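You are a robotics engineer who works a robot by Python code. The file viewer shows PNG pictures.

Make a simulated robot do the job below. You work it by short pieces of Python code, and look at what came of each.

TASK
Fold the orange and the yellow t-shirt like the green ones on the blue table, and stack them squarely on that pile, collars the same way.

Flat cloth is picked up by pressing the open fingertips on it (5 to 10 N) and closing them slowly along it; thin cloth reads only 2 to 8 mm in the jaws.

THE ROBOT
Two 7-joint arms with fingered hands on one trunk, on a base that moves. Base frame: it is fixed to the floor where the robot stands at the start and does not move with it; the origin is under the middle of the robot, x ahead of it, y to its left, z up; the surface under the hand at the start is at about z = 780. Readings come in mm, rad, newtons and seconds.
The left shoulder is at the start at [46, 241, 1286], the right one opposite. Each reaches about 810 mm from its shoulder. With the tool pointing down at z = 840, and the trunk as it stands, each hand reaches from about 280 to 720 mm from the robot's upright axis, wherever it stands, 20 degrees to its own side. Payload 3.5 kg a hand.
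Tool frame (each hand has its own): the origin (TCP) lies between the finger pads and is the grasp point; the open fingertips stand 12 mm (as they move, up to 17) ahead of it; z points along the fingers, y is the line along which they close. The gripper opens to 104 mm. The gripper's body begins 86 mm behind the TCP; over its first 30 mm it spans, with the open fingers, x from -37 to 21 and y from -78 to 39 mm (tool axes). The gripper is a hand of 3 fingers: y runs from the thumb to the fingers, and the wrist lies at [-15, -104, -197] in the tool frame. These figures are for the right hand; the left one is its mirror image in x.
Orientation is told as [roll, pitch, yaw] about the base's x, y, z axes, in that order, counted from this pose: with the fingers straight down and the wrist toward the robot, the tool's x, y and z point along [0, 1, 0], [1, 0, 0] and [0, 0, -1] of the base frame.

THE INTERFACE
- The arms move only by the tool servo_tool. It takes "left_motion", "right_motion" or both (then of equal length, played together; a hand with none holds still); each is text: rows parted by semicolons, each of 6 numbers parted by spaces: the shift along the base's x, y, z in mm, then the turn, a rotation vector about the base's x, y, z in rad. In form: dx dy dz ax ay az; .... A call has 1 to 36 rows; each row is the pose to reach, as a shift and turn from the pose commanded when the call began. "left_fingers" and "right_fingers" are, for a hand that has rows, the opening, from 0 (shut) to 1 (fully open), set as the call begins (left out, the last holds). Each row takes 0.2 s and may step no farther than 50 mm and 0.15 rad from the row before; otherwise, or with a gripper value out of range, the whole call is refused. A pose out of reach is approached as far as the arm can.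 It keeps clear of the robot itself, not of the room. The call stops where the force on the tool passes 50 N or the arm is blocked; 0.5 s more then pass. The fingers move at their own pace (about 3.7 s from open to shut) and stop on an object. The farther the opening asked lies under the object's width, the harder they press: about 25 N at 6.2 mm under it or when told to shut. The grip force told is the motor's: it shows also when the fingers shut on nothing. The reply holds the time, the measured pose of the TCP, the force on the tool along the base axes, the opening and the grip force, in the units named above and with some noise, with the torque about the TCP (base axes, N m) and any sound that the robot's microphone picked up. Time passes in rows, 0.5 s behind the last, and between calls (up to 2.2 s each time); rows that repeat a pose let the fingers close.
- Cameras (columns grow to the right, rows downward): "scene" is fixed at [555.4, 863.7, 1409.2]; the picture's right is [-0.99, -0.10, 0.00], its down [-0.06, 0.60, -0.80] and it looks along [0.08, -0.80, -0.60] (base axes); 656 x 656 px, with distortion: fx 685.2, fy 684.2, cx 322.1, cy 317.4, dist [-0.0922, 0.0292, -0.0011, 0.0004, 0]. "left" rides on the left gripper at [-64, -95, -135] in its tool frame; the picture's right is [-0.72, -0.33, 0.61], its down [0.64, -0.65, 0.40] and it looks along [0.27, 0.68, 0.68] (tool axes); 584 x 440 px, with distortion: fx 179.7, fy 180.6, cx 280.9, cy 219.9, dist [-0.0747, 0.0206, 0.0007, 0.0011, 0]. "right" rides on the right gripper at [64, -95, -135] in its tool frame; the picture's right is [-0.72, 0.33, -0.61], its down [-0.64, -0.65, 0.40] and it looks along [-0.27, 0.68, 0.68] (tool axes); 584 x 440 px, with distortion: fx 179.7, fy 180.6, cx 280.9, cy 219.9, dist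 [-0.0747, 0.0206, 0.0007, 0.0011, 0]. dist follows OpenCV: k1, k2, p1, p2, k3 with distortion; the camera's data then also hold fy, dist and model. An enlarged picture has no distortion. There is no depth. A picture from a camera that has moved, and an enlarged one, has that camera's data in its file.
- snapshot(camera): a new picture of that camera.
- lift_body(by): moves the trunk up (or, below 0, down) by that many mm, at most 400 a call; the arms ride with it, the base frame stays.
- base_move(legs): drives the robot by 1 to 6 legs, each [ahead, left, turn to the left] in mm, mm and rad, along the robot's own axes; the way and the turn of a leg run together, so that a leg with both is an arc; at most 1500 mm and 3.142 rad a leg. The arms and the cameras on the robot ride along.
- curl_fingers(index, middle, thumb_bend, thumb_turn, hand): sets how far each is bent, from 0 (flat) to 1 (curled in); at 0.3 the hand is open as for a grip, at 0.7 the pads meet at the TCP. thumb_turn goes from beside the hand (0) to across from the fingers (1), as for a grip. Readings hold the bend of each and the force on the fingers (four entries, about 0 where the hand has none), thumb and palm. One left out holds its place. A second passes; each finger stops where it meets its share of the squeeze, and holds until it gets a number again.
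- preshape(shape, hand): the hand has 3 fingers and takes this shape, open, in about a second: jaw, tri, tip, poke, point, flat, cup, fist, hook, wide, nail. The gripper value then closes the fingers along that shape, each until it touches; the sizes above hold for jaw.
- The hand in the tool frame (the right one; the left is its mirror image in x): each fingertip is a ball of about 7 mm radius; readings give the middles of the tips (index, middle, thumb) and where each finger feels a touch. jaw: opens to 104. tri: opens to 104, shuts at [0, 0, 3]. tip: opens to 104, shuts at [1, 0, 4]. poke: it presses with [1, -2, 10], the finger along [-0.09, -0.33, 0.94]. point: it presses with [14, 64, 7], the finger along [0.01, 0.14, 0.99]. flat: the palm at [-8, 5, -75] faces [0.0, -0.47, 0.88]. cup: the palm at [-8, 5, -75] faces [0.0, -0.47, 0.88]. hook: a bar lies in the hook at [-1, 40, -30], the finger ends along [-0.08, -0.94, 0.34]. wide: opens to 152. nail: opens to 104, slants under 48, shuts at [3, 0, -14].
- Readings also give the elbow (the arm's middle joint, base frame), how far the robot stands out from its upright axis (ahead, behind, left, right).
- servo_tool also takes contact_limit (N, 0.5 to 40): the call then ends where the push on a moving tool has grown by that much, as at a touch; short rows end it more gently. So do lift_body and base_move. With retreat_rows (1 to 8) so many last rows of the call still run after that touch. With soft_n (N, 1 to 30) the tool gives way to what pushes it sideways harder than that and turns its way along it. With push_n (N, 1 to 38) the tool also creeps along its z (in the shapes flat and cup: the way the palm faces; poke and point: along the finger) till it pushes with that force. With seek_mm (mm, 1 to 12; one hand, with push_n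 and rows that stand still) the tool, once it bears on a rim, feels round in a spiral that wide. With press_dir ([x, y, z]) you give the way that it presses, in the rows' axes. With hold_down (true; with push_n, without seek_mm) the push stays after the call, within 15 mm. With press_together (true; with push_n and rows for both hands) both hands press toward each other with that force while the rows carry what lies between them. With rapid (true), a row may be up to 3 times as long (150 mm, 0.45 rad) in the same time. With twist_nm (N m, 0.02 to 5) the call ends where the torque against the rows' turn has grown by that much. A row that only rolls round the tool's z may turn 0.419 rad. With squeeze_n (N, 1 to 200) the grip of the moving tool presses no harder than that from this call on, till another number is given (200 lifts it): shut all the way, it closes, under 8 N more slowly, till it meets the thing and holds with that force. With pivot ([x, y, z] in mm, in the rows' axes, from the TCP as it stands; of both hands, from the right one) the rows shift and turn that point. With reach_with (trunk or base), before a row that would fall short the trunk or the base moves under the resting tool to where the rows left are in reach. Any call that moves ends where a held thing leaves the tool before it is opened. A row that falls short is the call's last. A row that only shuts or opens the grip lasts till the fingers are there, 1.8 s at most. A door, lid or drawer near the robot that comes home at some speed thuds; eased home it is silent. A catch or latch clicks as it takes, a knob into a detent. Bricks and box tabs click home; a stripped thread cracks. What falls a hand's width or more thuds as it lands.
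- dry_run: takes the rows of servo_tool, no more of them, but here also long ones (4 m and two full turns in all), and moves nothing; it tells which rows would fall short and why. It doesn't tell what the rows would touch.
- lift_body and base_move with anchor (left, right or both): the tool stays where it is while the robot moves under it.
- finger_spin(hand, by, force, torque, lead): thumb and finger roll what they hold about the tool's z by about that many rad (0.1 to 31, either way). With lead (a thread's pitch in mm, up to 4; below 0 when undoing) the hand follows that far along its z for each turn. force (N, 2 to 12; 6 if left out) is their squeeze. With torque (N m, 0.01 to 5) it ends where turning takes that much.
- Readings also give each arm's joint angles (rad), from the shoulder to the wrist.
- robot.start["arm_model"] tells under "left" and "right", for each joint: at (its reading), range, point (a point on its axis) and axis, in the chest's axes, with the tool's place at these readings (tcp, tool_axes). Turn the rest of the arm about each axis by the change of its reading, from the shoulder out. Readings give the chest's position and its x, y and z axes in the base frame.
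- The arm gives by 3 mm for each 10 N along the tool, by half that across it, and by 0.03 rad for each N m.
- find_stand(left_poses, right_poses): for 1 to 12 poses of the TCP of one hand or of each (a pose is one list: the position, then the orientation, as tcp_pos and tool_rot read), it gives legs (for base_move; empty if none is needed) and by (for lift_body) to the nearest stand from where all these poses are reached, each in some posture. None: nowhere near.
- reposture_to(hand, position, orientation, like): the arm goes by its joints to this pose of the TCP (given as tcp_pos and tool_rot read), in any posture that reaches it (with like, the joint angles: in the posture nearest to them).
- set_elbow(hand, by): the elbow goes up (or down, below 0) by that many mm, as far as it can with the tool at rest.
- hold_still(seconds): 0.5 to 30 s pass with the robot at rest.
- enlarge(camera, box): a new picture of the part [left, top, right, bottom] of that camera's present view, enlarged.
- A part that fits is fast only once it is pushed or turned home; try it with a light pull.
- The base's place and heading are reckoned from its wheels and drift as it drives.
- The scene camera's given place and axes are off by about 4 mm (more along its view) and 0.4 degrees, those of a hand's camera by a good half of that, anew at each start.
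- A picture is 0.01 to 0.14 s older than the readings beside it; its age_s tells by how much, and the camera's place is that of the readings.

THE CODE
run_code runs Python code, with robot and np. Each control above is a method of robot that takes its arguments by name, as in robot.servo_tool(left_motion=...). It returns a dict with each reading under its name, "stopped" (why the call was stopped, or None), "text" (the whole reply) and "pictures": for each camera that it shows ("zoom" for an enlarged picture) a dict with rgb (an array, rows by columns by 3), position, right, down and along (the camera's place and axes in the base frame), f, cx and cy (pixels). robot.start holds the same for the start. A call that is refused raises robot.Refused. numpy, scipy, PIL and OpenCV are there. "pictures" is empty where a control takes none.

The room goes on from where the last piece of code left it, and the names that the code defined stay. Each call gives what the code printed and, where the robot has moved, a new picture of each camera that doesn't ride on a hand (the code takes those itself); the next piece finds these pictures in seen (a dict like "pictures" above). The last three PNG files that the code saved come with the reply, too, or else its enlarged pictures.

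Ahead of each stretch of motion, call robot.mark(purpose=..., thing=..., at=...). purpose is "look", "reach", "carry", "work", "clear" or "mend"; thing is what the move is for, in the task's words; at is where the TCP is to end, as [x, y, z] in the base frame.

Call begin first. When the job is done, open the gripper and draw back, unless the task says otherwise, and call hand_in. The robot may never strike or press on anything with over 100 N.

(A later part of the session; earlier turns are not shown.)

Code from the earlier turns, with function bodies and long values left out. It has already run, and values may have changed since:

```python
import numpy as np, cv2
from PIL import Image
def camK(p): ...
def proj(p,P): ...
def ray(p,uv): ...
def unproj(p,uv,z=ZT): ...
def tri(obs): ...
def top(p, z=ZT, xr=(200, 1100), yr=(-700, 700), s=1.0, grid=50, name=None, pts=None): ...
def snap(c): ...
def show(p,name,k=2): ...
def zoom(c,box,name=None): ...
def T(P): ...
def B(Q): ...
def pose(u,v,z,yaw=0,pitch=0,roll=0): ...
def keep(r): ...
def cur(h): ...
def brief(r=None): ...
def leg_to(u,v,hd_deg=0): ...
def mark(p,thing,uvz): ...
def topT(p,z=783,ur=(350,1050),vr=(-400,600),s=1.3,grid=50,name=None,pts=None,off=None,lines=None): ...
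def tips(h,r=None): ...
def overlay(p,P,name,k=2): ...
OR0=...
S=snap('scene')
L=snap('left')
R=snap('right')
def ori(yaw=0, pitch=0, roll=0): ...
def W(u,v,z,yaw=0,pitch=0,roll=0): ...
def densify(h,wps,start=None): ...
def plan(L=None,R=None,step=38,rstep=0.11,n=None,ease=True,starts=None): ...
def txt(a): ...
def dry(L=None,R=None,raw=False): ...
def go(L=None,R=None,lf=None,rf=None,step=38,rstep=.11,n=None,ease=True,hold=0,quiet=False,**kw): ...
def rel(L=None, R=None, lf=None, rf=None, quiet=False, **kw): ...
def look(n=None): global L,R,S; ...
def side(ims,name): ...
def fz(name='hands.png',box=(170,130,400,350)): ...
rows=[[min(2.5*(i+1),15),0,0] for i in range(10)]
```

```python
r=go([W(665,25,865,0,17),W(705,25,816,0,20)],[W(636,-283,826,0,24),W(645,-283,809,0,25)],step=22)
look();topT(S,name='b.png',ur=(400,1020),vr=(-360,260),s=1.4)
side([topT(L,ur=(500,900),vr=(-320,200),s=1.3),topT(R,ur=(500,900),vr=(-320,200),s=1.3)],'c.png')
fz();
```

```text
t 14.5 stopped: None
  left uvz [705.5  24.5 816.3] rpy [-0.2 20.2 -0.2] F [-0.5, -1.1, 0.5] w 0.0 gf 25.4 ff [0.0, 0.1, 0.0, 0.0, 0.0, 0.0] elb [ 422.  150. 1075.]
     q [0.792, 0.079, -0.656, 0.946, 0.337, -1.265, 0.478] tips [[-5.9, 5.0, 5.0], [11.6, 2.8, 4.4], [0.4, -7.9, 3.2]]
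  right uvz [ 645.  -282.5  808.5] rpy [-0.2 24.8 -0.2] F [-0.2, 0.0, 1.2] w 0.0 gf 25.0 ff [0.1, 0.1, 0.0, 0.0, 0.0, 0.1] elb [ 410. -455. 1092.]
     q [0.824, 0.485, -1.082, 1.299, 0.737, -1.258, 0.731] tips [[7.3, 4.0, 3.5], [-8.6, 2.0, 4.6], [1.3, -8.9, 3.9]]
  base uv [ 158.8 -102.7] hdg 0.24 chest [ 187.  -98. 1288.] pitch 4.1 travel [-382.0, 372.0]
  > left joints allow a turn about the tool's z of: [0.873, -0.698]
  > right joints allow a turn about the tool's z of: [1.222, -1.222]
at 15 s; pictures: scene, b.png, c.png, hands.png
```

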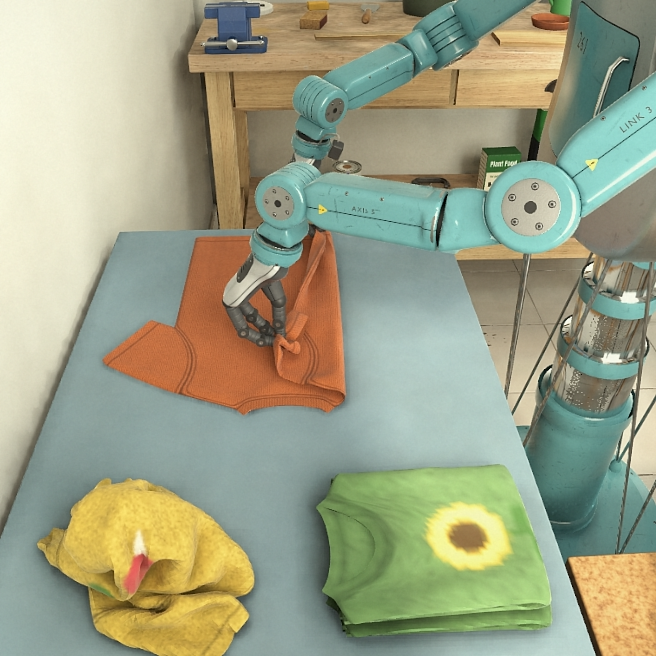

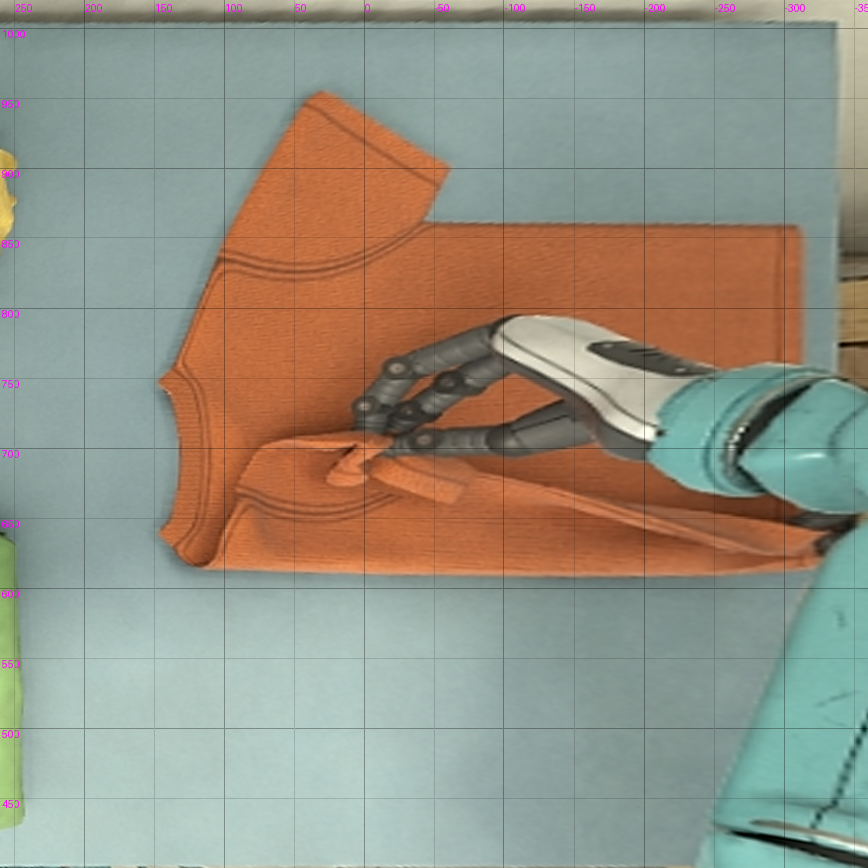

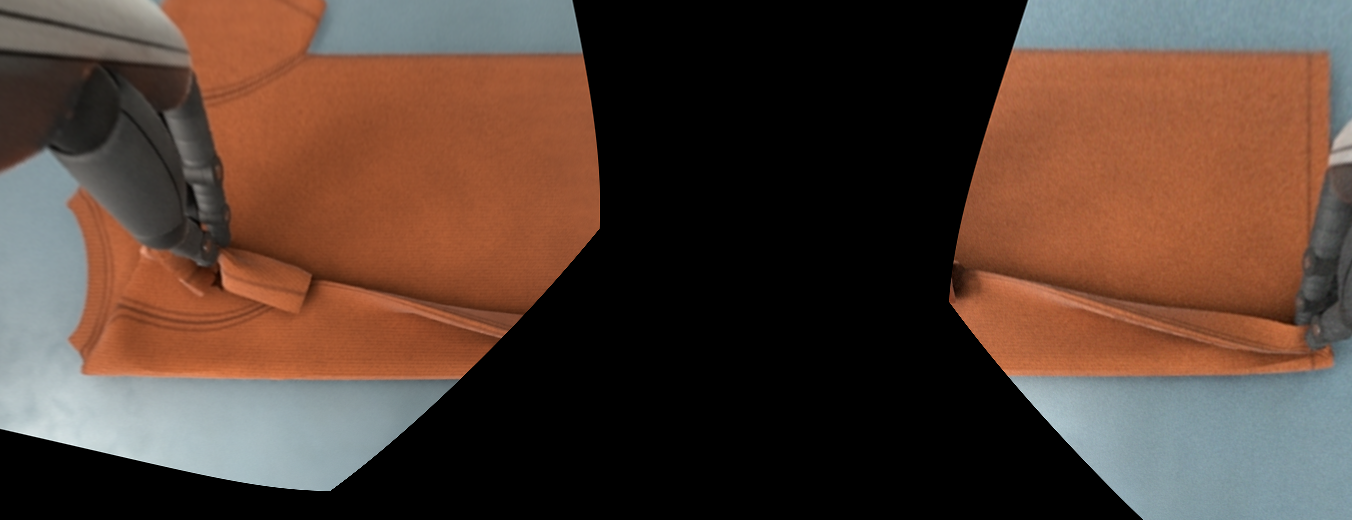

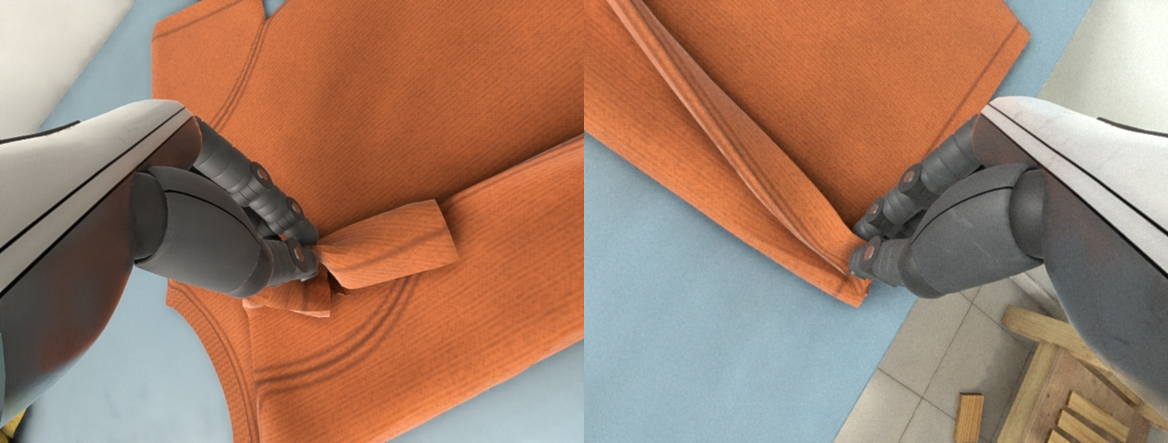

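```python
mark('clear','orange t-shirt',[725,25,816])
rows=[[min(2.8*(i+1),18),0,0] for i in range(7)]
r=rel(rows,rows,lf=.36,rf=.36)
look();topT(S,name='b.png',ur=(400,1020),vr=(-360,260),s=1.4)
fz();
```

```text
t 16.4 stopped: None
  left uvz [723.1  25.1 816. ] rpy [-0.2 20.3 -0.2] F [0.1, -0.9, 0.6] w 38.2 gf 0.0 ff [0.1, 0.0, 0.0, 0.0, 0.0, 0.0] elb [ 436.  137. 1092.]
     q [0.866, 0.033, -0.648, 0.782, 0.349, -1.199, 0.435] tips [[-6.2, 24.7, 3.4], [11.2, 25.9, 4.0], [-0.1, -27.2, 3.1]]
  right uvz [ 663.2 -283.4  809. ] rpy [-0.3 24.9 -0.2] F [-0.7, -0.3, 0.8] w 36.9 gf 0.1 ff [0.0, 0.0, 0.0, 0.0, 0.1, 0.0] elb [ 420. -442. 1096.]
     q [0.859, 0.44, -1.075, 1.194, 0.754, -1.237, 0.675] tips [[5.7, 25.3, 4.8], [-10.8, 25.7, 4.2], [0.3, -27.8, 3.1]]
  base uv [ 158.8 -102.7] hdg 0.24 chest [ 187.  -98. 1288.] pitch 4.1 travel [-382.0, 372.0]
  > left joints allow a turn about the tool's z of: [0.698, -0.524]
  > right joints allow a turn about the tool's z of: [1.047, -1.047]
at 16 s; pictures: scene, b.png, hands.png
```

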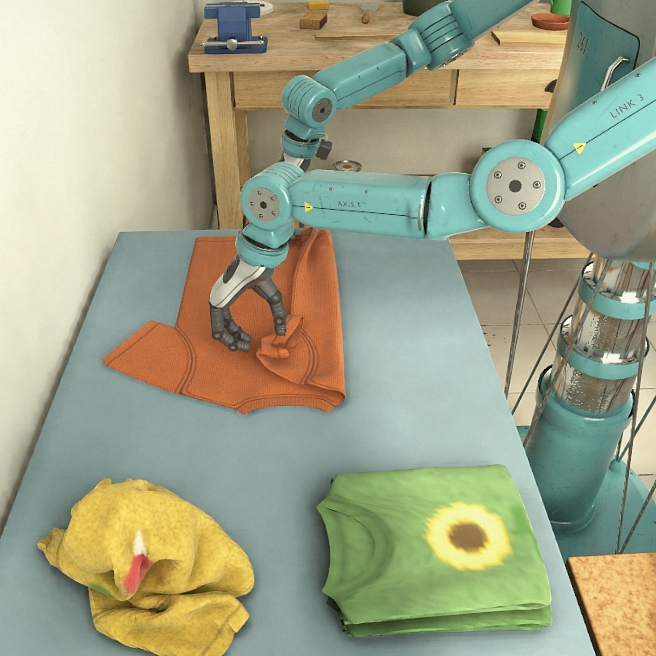

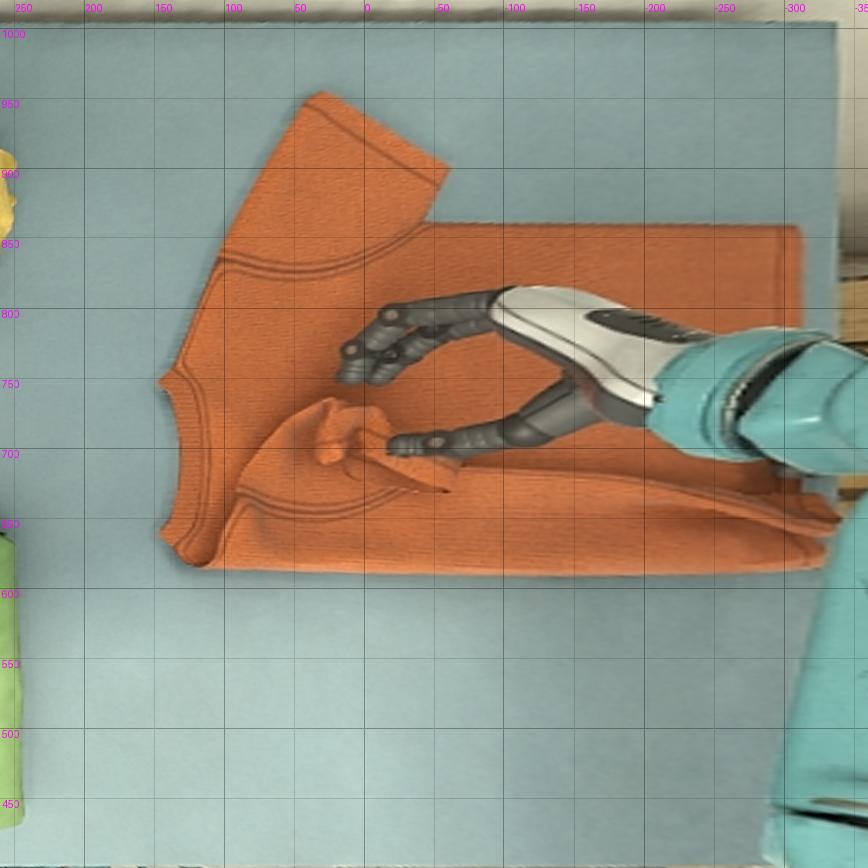

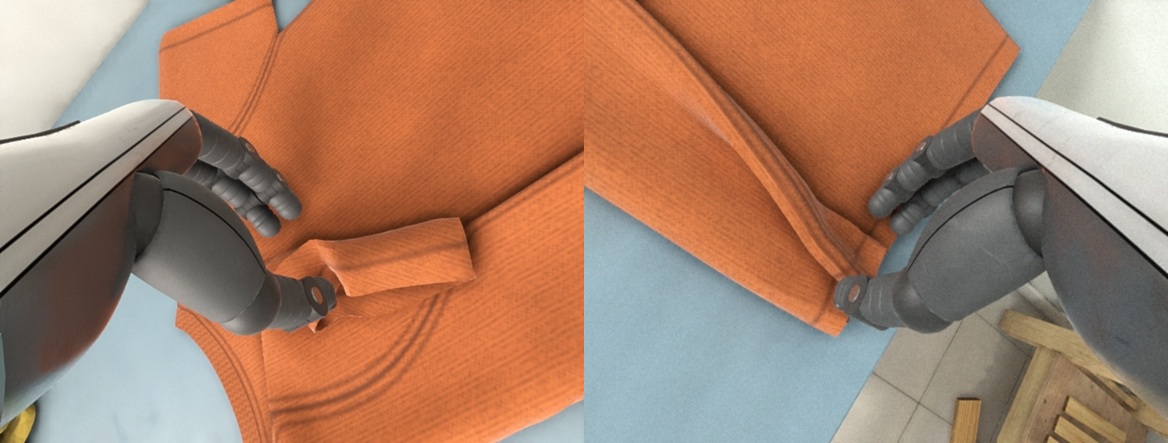

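```python
zoom('scene',(225,295,345,415),'z1.png');zoom('scene',(255,200,365,310),'z2.png');fz(box=(270,200,400,310));
```

```text
at 16 s; pictures: z1.png, z2.png, hands.png
```

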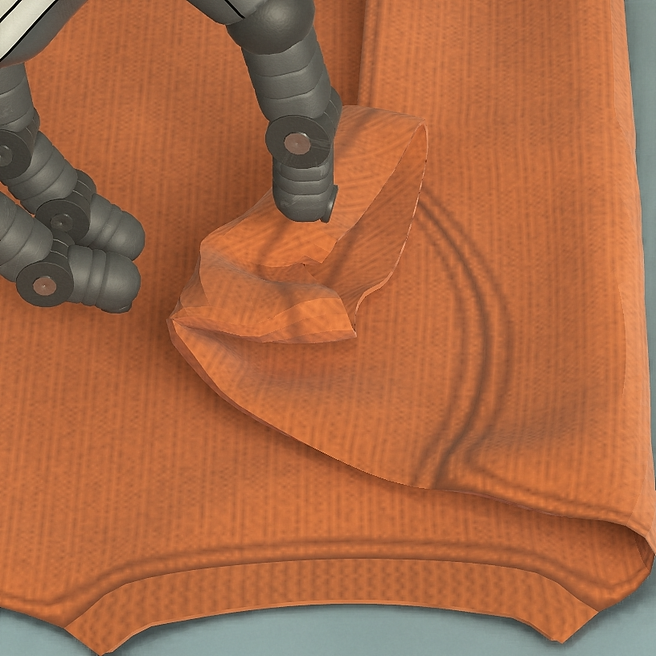

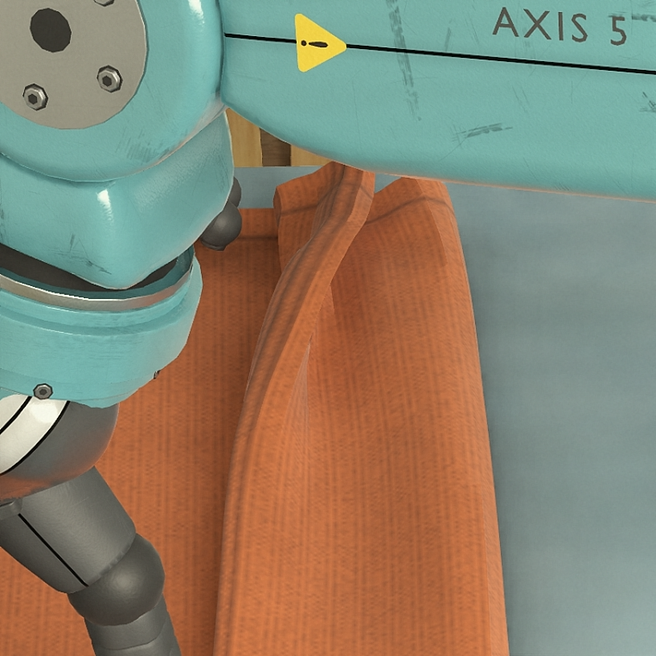

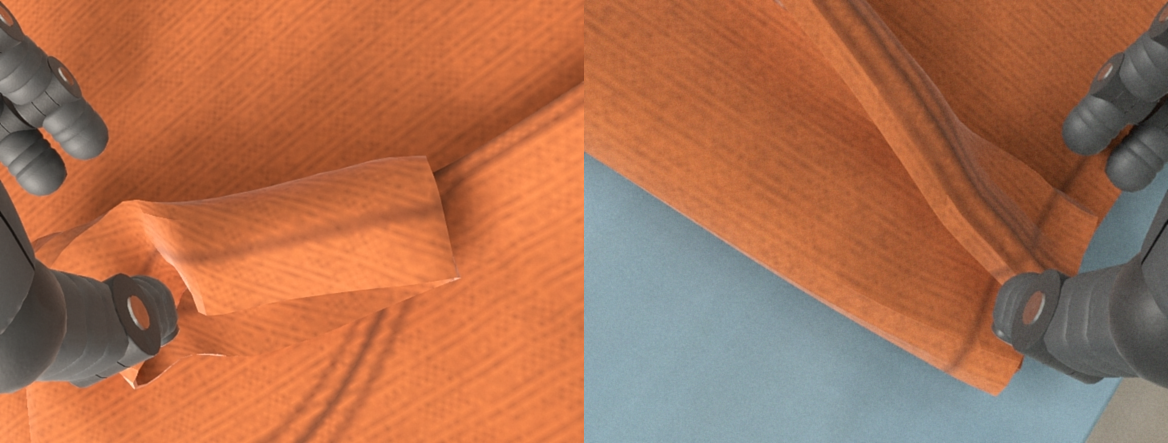

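```python
mark('work','orange t-shirt, stroke the folded side flat',[790,25,800])
Lw=[W(712,25,804,0,8),W(740,25,800,0,0),W(785,25,800,0,0),W(792,25,835,0,0)]
Rw=[W(662,-283,803,0,8),W(685,-283,800,0,0),W(720,-283,800,0,0),W(745,-283,835,0,0)]
dry(Lw,Rw)
r=go(Lw,Rw,step=15)
look();topT(S,name='b.png',ur=(400,1020),vr=(-360,260),s=1.4)
fz();
```

```text
every row is in reach
t 19.5 stopped: None
  left uvz [791.9  24.8 835.1] rpy [-0.2  0.  -0.1] F [0.0, 0.0, -0.1] w 38.2 gf 0.0 ff [0.0, 0.0, 0.1, 0.0, 0.0, 0.0] elb [ 431.  141. 1086.]
     q [0.845, 0.047, -0.66, 0.819, 0.155, -0.892, 0.55] tips [[-6.2, 24.7, 3.4], [11.2, 25.9, 4.0], [-0.1, -27.2, 3.1]]
  right uvz [ 744.4 -282.7  834.6] rpy [-0.1  0.1  0.1] F [0.0, -0.2, -0.1] w 36.9 gf 0.1 ff [0.0, 0.0, 0.1, 0.0, 0.0, 0.0] elb [ 414. -450. 1094.]
     q [0.836, 0.468, -1.075, 1.26, 0.403, -0.942, 0.864] tips [[5.7, 25.3, 4.8], [-10.8, 25.7, 4.2], [0.3, -27.8, 3.1]]
  base uv [ 158.8 -102.7] hdg 0.24 chest [ 187.  -98. 1288.] pitch 4.1 travel [-382.0, 372.0]
  > left joints allow a turn about the tool's z of: [0.698, -0.524]
  > right joints allow a turn about the tool's z of: [1.222, -1.222]
at 20 s; pictures: scene, b.png, hands.png
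```

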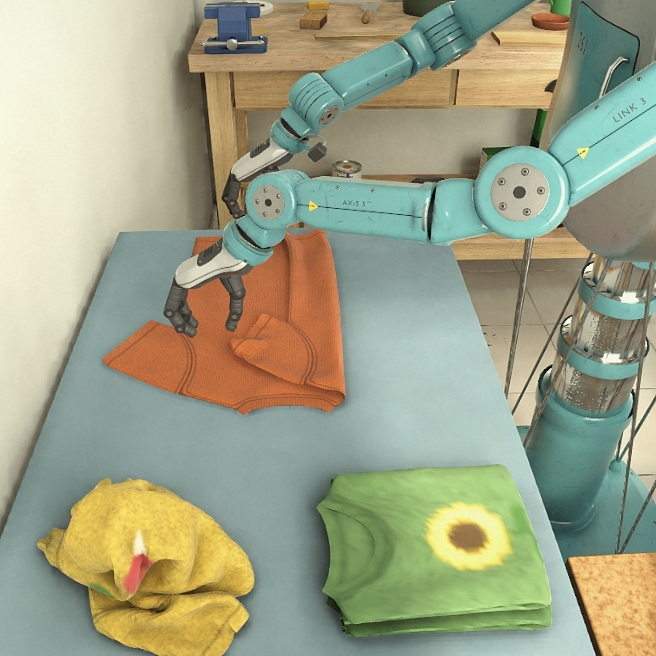

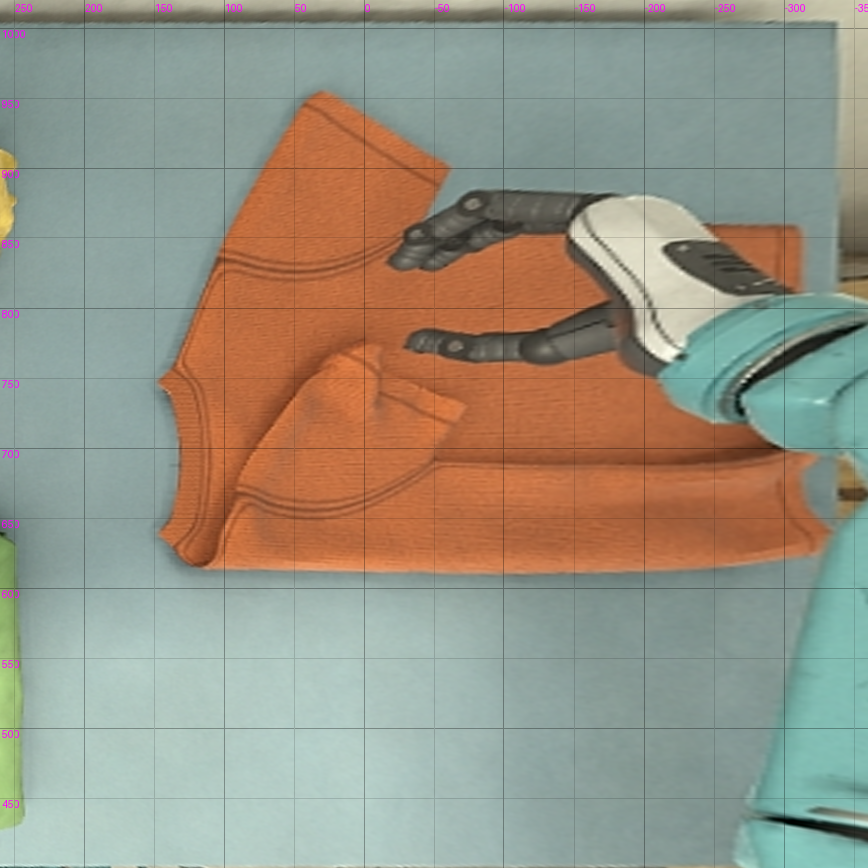

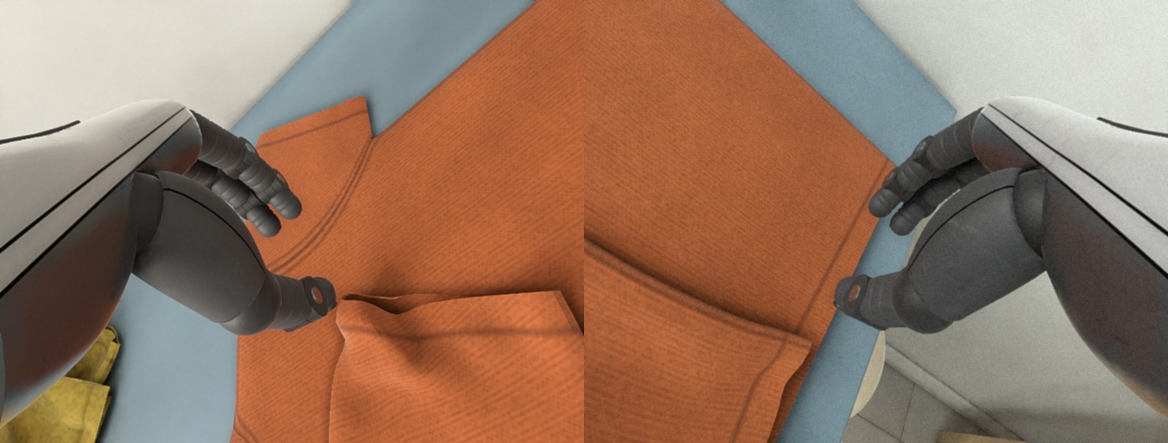

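```python
dry([W(918,25,792)],[W(832,-283,792)])
print(robot.find_stand(left_poses=[pose(918,25,792),pose(640,25,810)],right_poses=[pose(832,-283,792),pose(700,-283,800)])['text'])
topT(L,name='b.png',ur=(600,1020),vr=(-200,200),s=2);topT(R,name='c.png',ur=(550,950),vr=(-380,20),s=2)
```

```text
left hand would fall short: row 1 (row 1: the arm is stretched; short by 105.0 mm and 0.0 rad; the last pose is in reach with the trunk moved by -250.0 mm; with reach_with the robot looks for a place from which the rows are in reach)
right hand would fall short: row 1 (row 1: the arm is stretched; short by 17.0 mm and 0.0 rad; the last pose is in reach with the trunk moved by -100.0 mm; with reach_with the robot looks for a place from which the rows are in reach)
legs: [[150.0, 75.0, 0.0], [0.0, 0.0, -0.262]]
by: -100.0
at 20 s; pictures: scene, b.png, c.png
```

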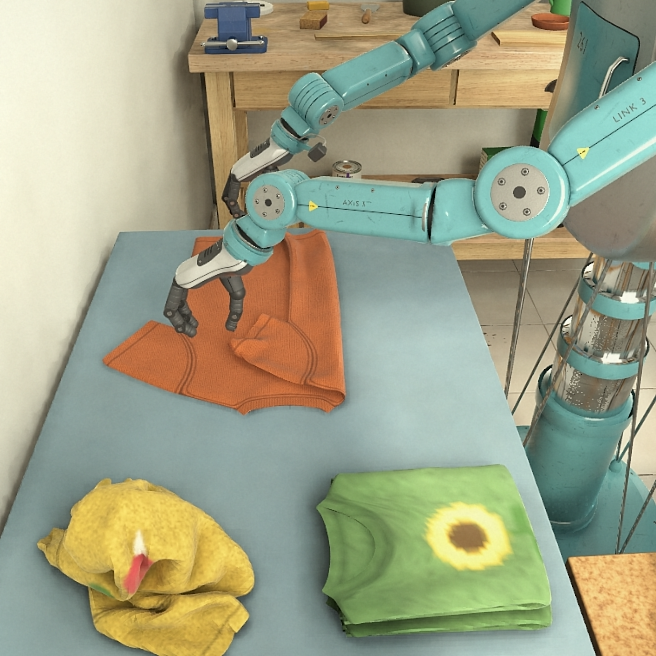

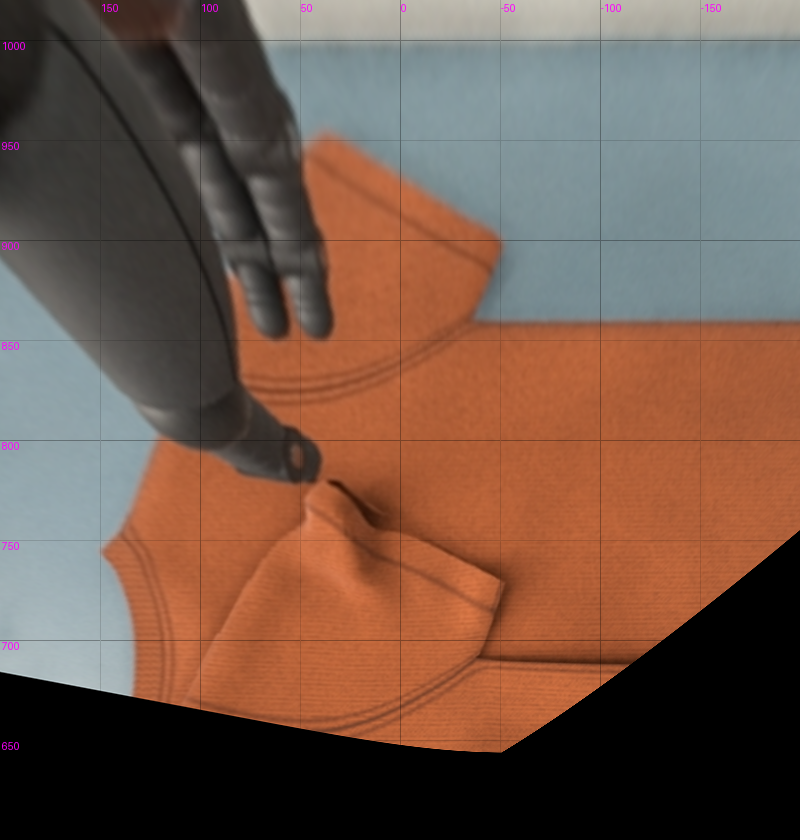

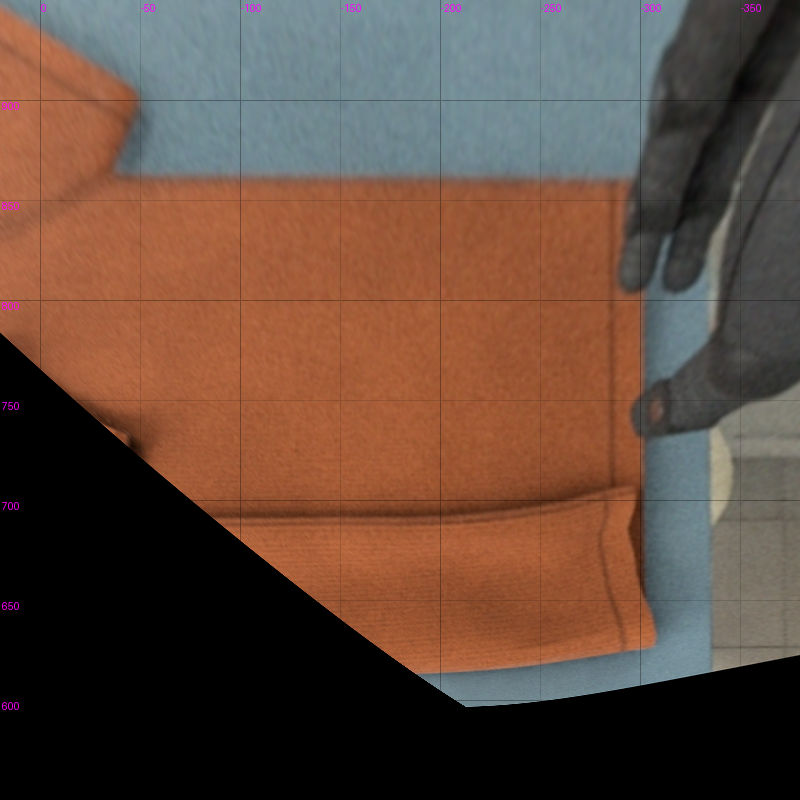

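```python
def onplane(p,uv,axis,val):
    c,D=ray(p,uv); c=T(c);D=T(D); t=(val-c[axis])/D[:,axis]; return c+D*t[:,None]
print('belly',onplane(S,[(600,255),(560,238),(545,200),(570,0),(585,300),(640,300)],1,-100).round(0))
print('stay',onplane(S,[(527,255),(517,330),(508,400)],1,0).round(0))
print('stay',onplane(S,[(527,255),(517,330),(508,400)],1,-40).round(0))
zoom('scene',(440,0,656,480),'z1.png');show(L,'b.png');
```

```text
belly [[ 206. -100.  861.]
 [ 276. -100.  892.]
 [ 312. -100.  956.]
 [ 331. -100. 1232.]
 [ 210. -100.  775.]
 [ 116. -100.  773.]]
stay [[362.   0. 925.]
 [353.  -0. 795.]
 [343.   0. 653.]]
stay [[346. -40. 900.]
 [337. -40. 764.]
 [326. -40. 614.]]
at 20 s; pictures: z1.png, b.png
```

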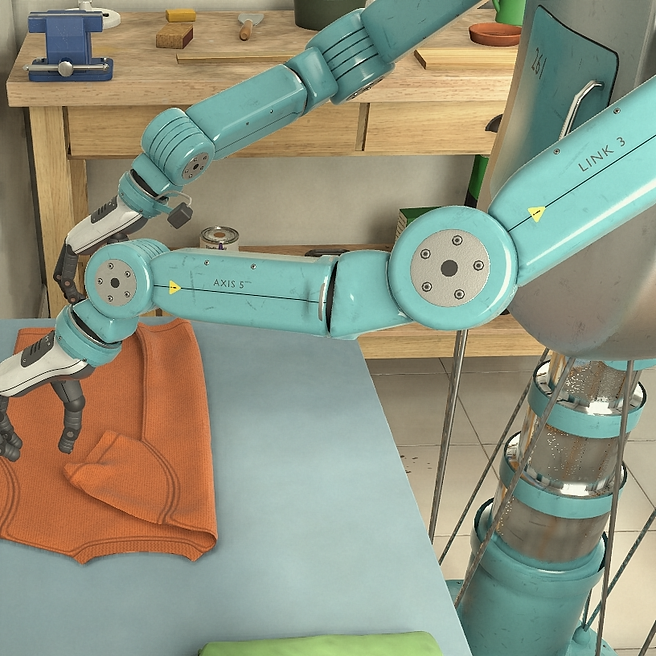

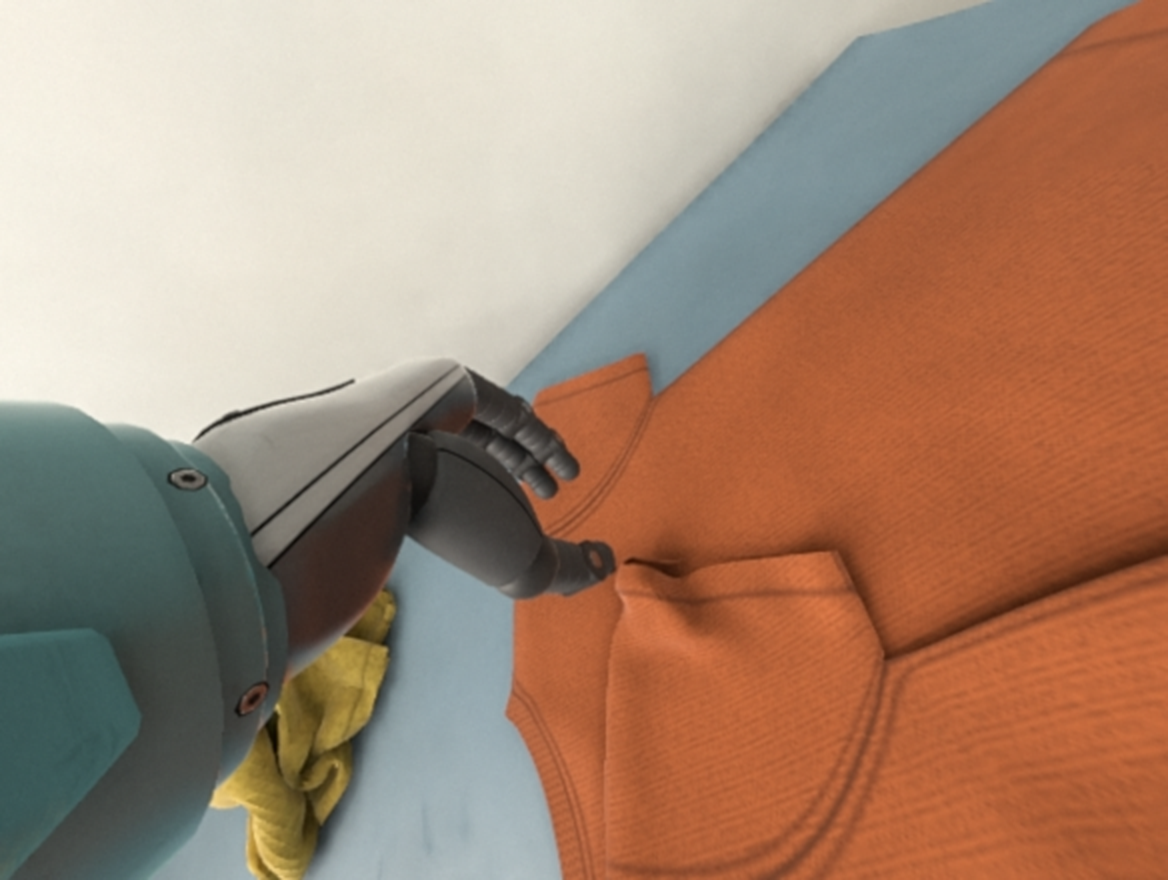

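```python
mark('reach','orange t-shirt, far sleeve and hem corner',[916,25,795])
r=keep(robot.base_move(legs=[leg_to(197,-103,0.24)]));brief()
r=keep(robot.lift_body(by=-175,anchor='both'));brief()
dry([W(916,25,792)],[W(834,-283,792)])
```

```text
t 20.7 stopped: None
  left uvz [830.   25.1 834.3] rpy [-0.2  0.1 -0.1] F [-0.7, 0.3, -0.5] w 38.2 gf 0.1 ff [0.1, 0.1, 0.0, 0.0, 0.0, 0.0] elb [ 469.  141. 1086.]
     q [0.845, 0.045, -0.661, 0.817, 0.155, -0.89, 0.55] tips [[-6.2, 24.7, 3.4], [11.2, 25.9, 4.0], [-0.1, -27.2, 3.1]]
  right uvz [ 782.6 -281.9  833.7] rpy [-0.1  0.2  0.2] F [-0.2, -0.1, 0.2] w 36.9 gf 0.0 ff [0.0, 0.1, 0.0, 0.0, 0.0, 0.0] elb [ 452. -449. 1094.]
     q [0.836, 0.466, -1.077, 1.258, 0.403, -0.941, 0.862] tips [[5.7, 25.3, 4.8], [-10.8, 25.7, 4.2], [0.3, -27.8, 3.1]]
  base uv [195.6 -98.9] hdg 0.47 chest [ 225.  -97. 1288.] pitch 4.1 travel [-382.0, 372.0]
t 24.0 stopped: None
  left uvz [829.2  25.3 835.6] rpy [-0.2 -0.1  0. ] F [0.1, 0.0, 0.1] w 38.2 gf 0.1 ff [0.0, 0.1, 0.0, 0.0, 0.1, 0.0] elb [517. 184. 911.]
     q [0.977, 0.178, -0.576, 1.571, 0.218, -1.569, 0.56] tips [[-6.2, 24.7, 3.4], [11.2, 25.9, 4.0], [-0.1, -27.2, 3.1]]
  right uvz [ 781.8 -282.1  834.7] rpy [-0.1  0.1  0.1] F [-0.2, -0.2, 0.5] w 36.9 gf 0.0 ff [0.0, 0.0, 0.1, 0.1, 0.1, 0.1] elb [ 502. -504.  963.]
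     q [1.089, 0.665, -0.918, 1.869, 0.578, -1.477, 0.902] tips [[5.7, 25.3, 4.8], [-10.8, 25.7, 4.2], [0.3, -27.8, 3.1]]
  base uv [195.7 -98.9] hdg 0.47 chest [ 275.  -97. 1115.] pitch 12.2 travel [-207.0, 547.0]
every row is in reach
at 24 s; pictures: scene
```

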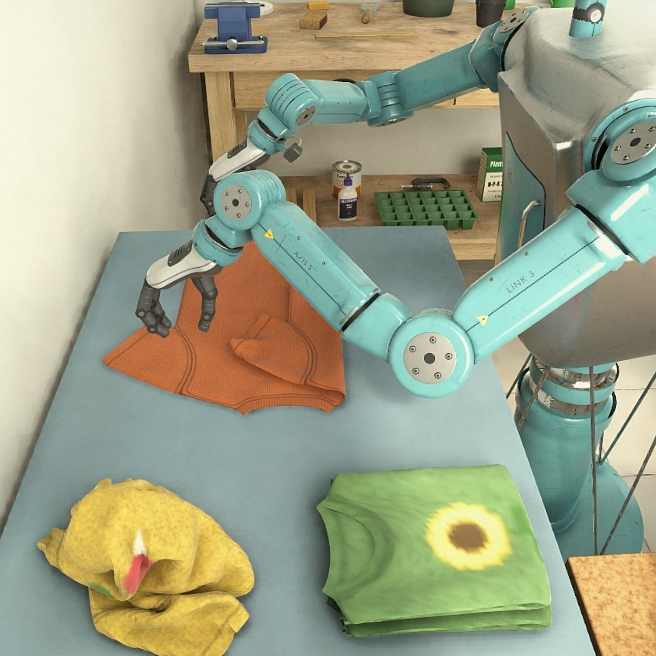

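```python
r=keep(robot.set_elbow(hand='left',by=70));
r=go([W(895,25,828),W(916,25,808)],[W(825,-283,824),W(834,-283,808)],lf=.28,rf=.28,step=24)
look()
def tipview(name='tv.png',z=783,half=110,s=2.6):
    ims=[]
    for h,p in (('left',L),('right',R)):
        c=T(cur(h)[0]); topT(p,z=z,name='_t.png',pts=T(tips(h)),ur=(round(c[0])-half,round(c[0])+half),vr=(round(c[1])-half,round(c[1])+half),s=s); ims.append(np.array(Image.open('_t.png')))
    import os; os.remove('_t.png'); side(ims,name)
tipview()
```

```text
t 27.0 stopped: None
  left uvz [915.7  25.  808.3] rpy [-0.1  0.  -0.1] F [-0.2, 0.0, 0.1] w 29.8 gf 0.1 ff [0.1, 0.0, 0.0, 0.0, 0.1, 0.0] elb [571. 184. 996.]
     q [1.351, 0.208, -1.038, 0.984, 0.585, -1.143, 0.691] tips [[-5.7, 21.6, 4.1], [11.2, 22.0, 3.8], [-0.7, -22.2, 3.2]]
  right uvz [ 834.2 -282.9  807.2] rpy [-0.1  0.1  0.2] F [-0.1, -0.1, 0.4] w 28.6 gf 0.1 ff [0.0, 0.0, 0.0, 0.0, 0.0, 0.0] elb [ 519. -477.  958.]
     q [1.126, 0.562, -0.93, 1.59, 0.56, -1.333, 0.794] tips [[5.8, 21.6, 4.9], [-11.0, 22.3, 3.8], [0.3, -23.4, 3.2]]
  base uv [195.7 -98.9] hdg 0.47 chest [ 275.  -97. 1113.] pitch 12.3 travel [-207.0, 547.0]
  > left joints allow a turn about the tool's z of: [0.873, -0.698]
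  > right joints allow a turn about the tool's z of: [1.745, -1.745]
at 27 s; pictures: scene, tv.png
```

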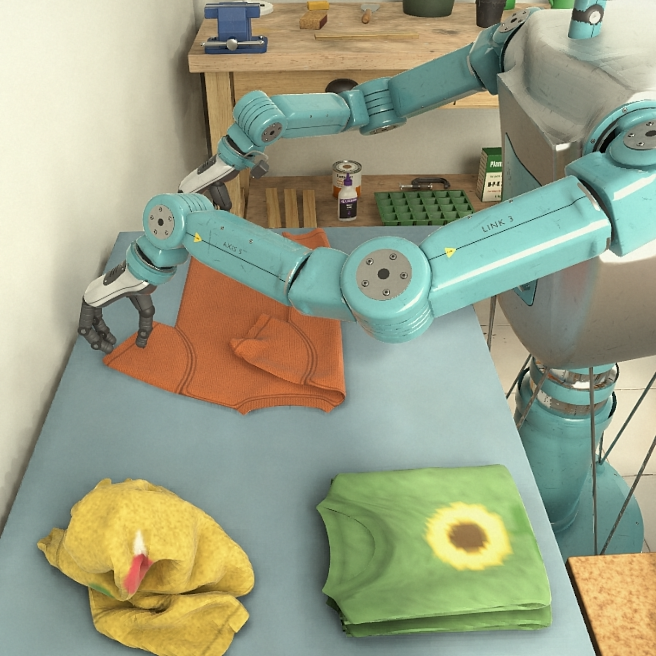

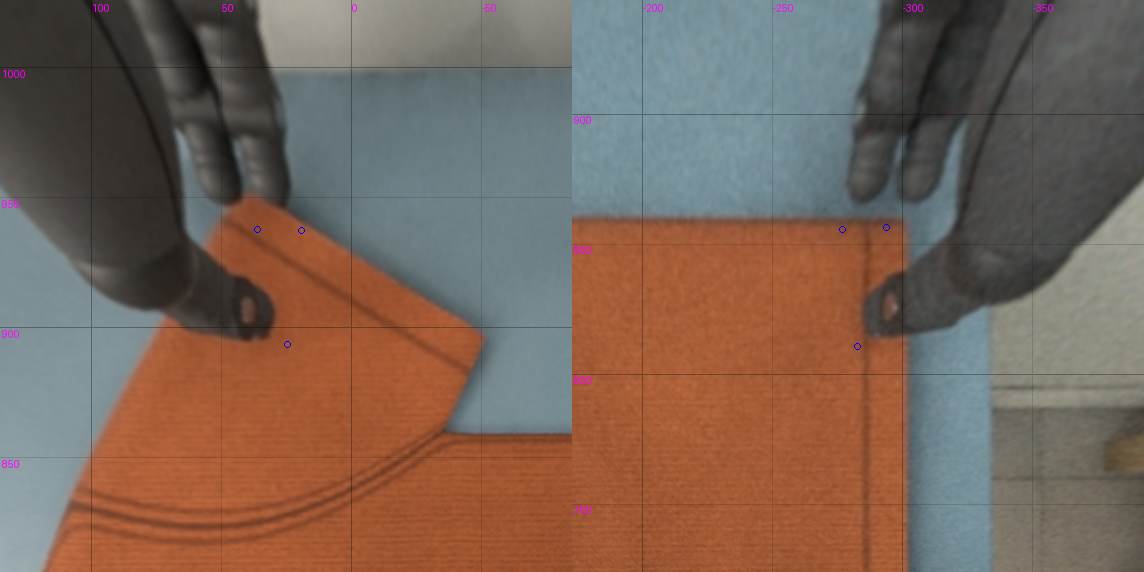

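```python
rows=[[0,0,-5],[0,0,-10]]+[[0,0,-11]]*4
r=rel(rows,rows,push_n=7,quiet=True);print(r['left_contact_force'],r['right_contact_force'],T(r['left_tcp_pos']),T(r['right_tcp_pos']))
rows=[[-min(4.5*(i+1),14),0,0] for i in range(8)]
r=rel(rows,rows,lf=0,rf=0,push_n=7)
fz();look();topT(S,name='b.png',ur=(400,1020),vr=(-360,260),s=1.4)
```

```text
[-0.5, 1.0, 8.4] [-0.6, -0.7, 7.1] [916.42776093  25.68577421 793.        ] [ 834.07110224 -282.6207466   793.1       ]
t 30.8 stopped: None
  left uvz [902.2  25.2 793.5] rpy [-0.2 -0.4 -0.1] F [-0.6, 1.0, 6.2] w 0.0 gf 25.3 ff [0.1, 0.0, 0.0, 0.0, 0.0, 0.0] elb [563. 194. 982.]
     q [1.299, 0.243, -1.042, 1.068, 0.548, -1.148, 0.735] tips [[-7.3, 1.2, 4.7], [9.1, 3.5, 5.4], [0.7, -6.5, 3.3]]
  right uvz [ 820.8 -283.   793.8] rpy [ 0.  -0.1  0.1] F [0.8, -1.1, 7.2] w 0.0 gf 24.8 ff [0.0, 0.1, 0.1, 0.0, 0.0, 0.1] elb [ 510. -482.  949.]
     q [1.075, 0.581, -0.93, 1.639, 0.527, -1.323, 0.822] tips [[6.6, 3.4, 4.1], [-7.9, 1.0, 2.7], [0.8, -9.5, 4.2]]
  base uv [195.7 -98.9] hdg 0.47 chest [ 274.  -97. 1113.] pitch 12.3 travel [-207.0, 547.0]
  > left joints allow a turn about the tool's z of: [0.873, -0.873]
  > right joints allow a turn about the tool's z of: [1.92, -1.745]
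at 32 s; pictures: scene, hands.png, b.png
```

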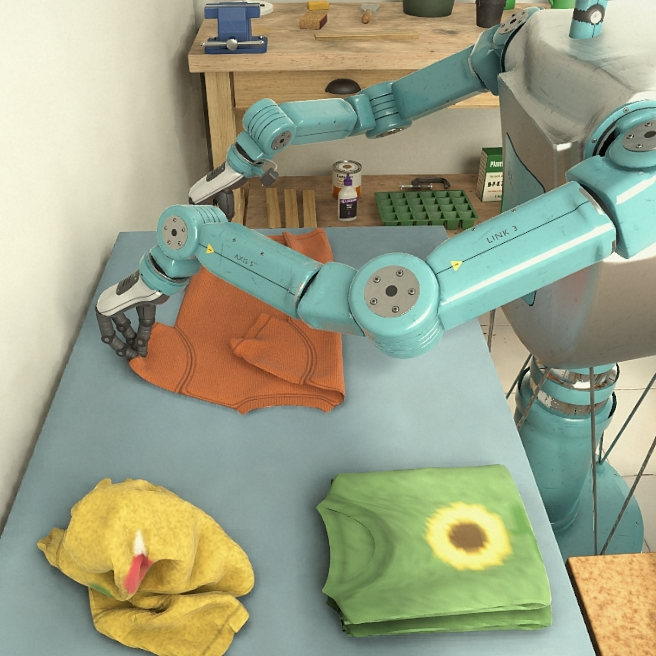

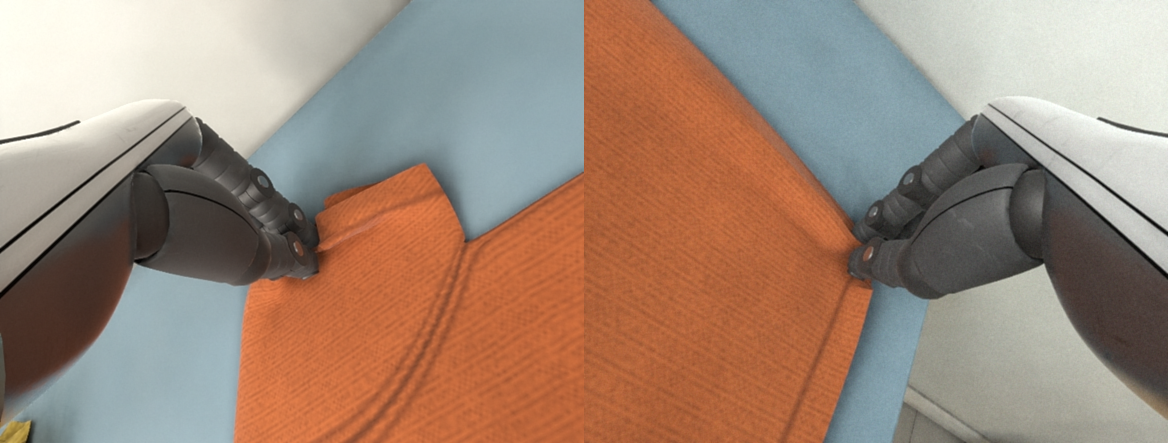

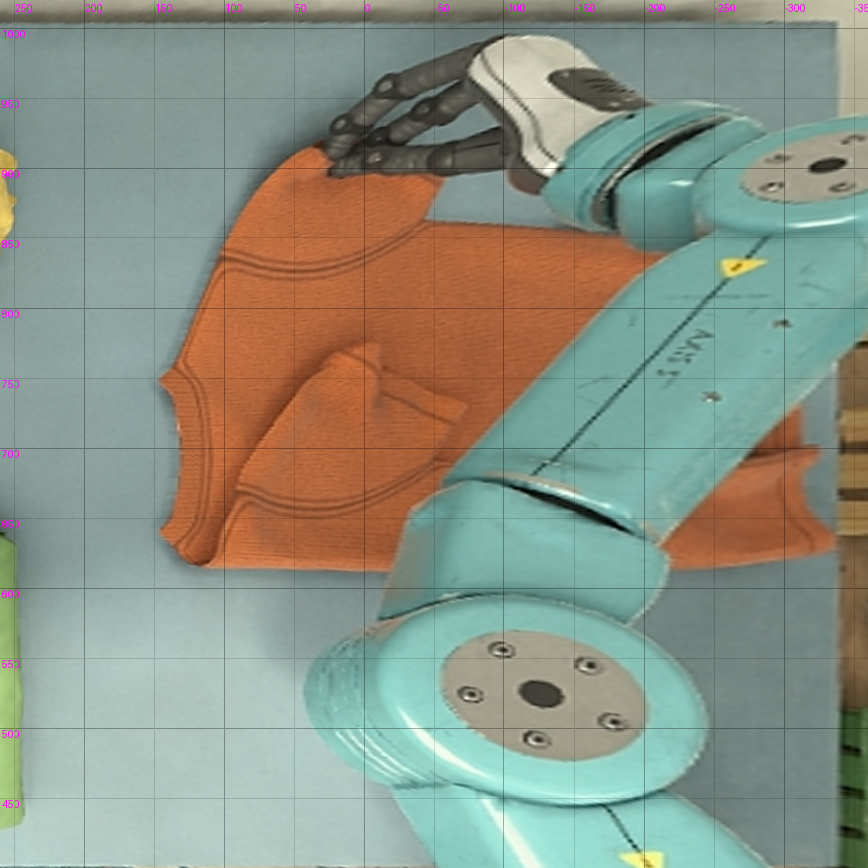

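```python
mark('work','orange t-shirt, fold far side in',[685,25,820])
Lw=[W(896,25,820),W(856,25,872,0,-5),W(790,25,900,0,-14),W(728,25,868,0,-22),W(686,25,822,0,-27)]
Rw=[W(818,-283,806),W(803,-283,825,0,-8),W(784,-283,835,0,-17),W(768,-283,826,0,-25),W(758,-283,811,0,-30)]
dry(Lw,Rw)
r=go(Lw,Rw,step=24,contact_limit=None) if False else go(Lw,Rw,step=24)
look();topT(S,name='b.png',ur=(400,1020),vr=(-360,260),s=1.4)
side([topT(L,ur=(500,900),vr=(-320,200),s=1.3),topT(R,ur=(500,900),vr=(-320,200),s=1.3)],'c.png')
fz();
```

```text
every row is in reach
t 35.1 stopped: None
  left uvz [685.2  25.2 817.2] rpy [  0.1 -26.4   0. ] F [0.5, 0.7, -0.5] w 0.0 gf 25.1 ff [0.0, 0.0, 0.1, 0.0, 0.1, 0.0] elb [450. 312. 911.]
     q [0.86, 0.677, -1.285, 2.321, -0.271, -1.553, 1.337] tips [[-6.0, -1.9, 2.6], [9.1, 3.5, 5.4], [1.7, -7.4, 3.5]]
  right uvz [ 756.9 -282.7  806.7] rpy [  0.1 -30.   -0.1] F [0.2, 0.9, -0.1] w 0.0 gf 25.3 ff [0.1, 0.1, 0.0, 0.0, 0.1, 0.0] elb [ 418. -535.  912.]
     q [0.693, 0.791, -0.974, 2.142, -0.244, -1.176, 1.257] tips [[6.6, 3.4, 4.1], [-6.5, 1.2, 2.8], [1.4, -9.9, 3.7]]
  base uv [195.7 -98.9] hdg 0.47 chest [ 276.  -97. 1113.] pitch 12.4 travel [-207.0, 547.0]
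  > left joints allow a turn about the tool's z of: [5.585, -1.222]
  > right joints allow a turn about the tool's z of: [1.92, -1.396]
at 36 s; pictures: scene, b.png, c.png, hands.png
```

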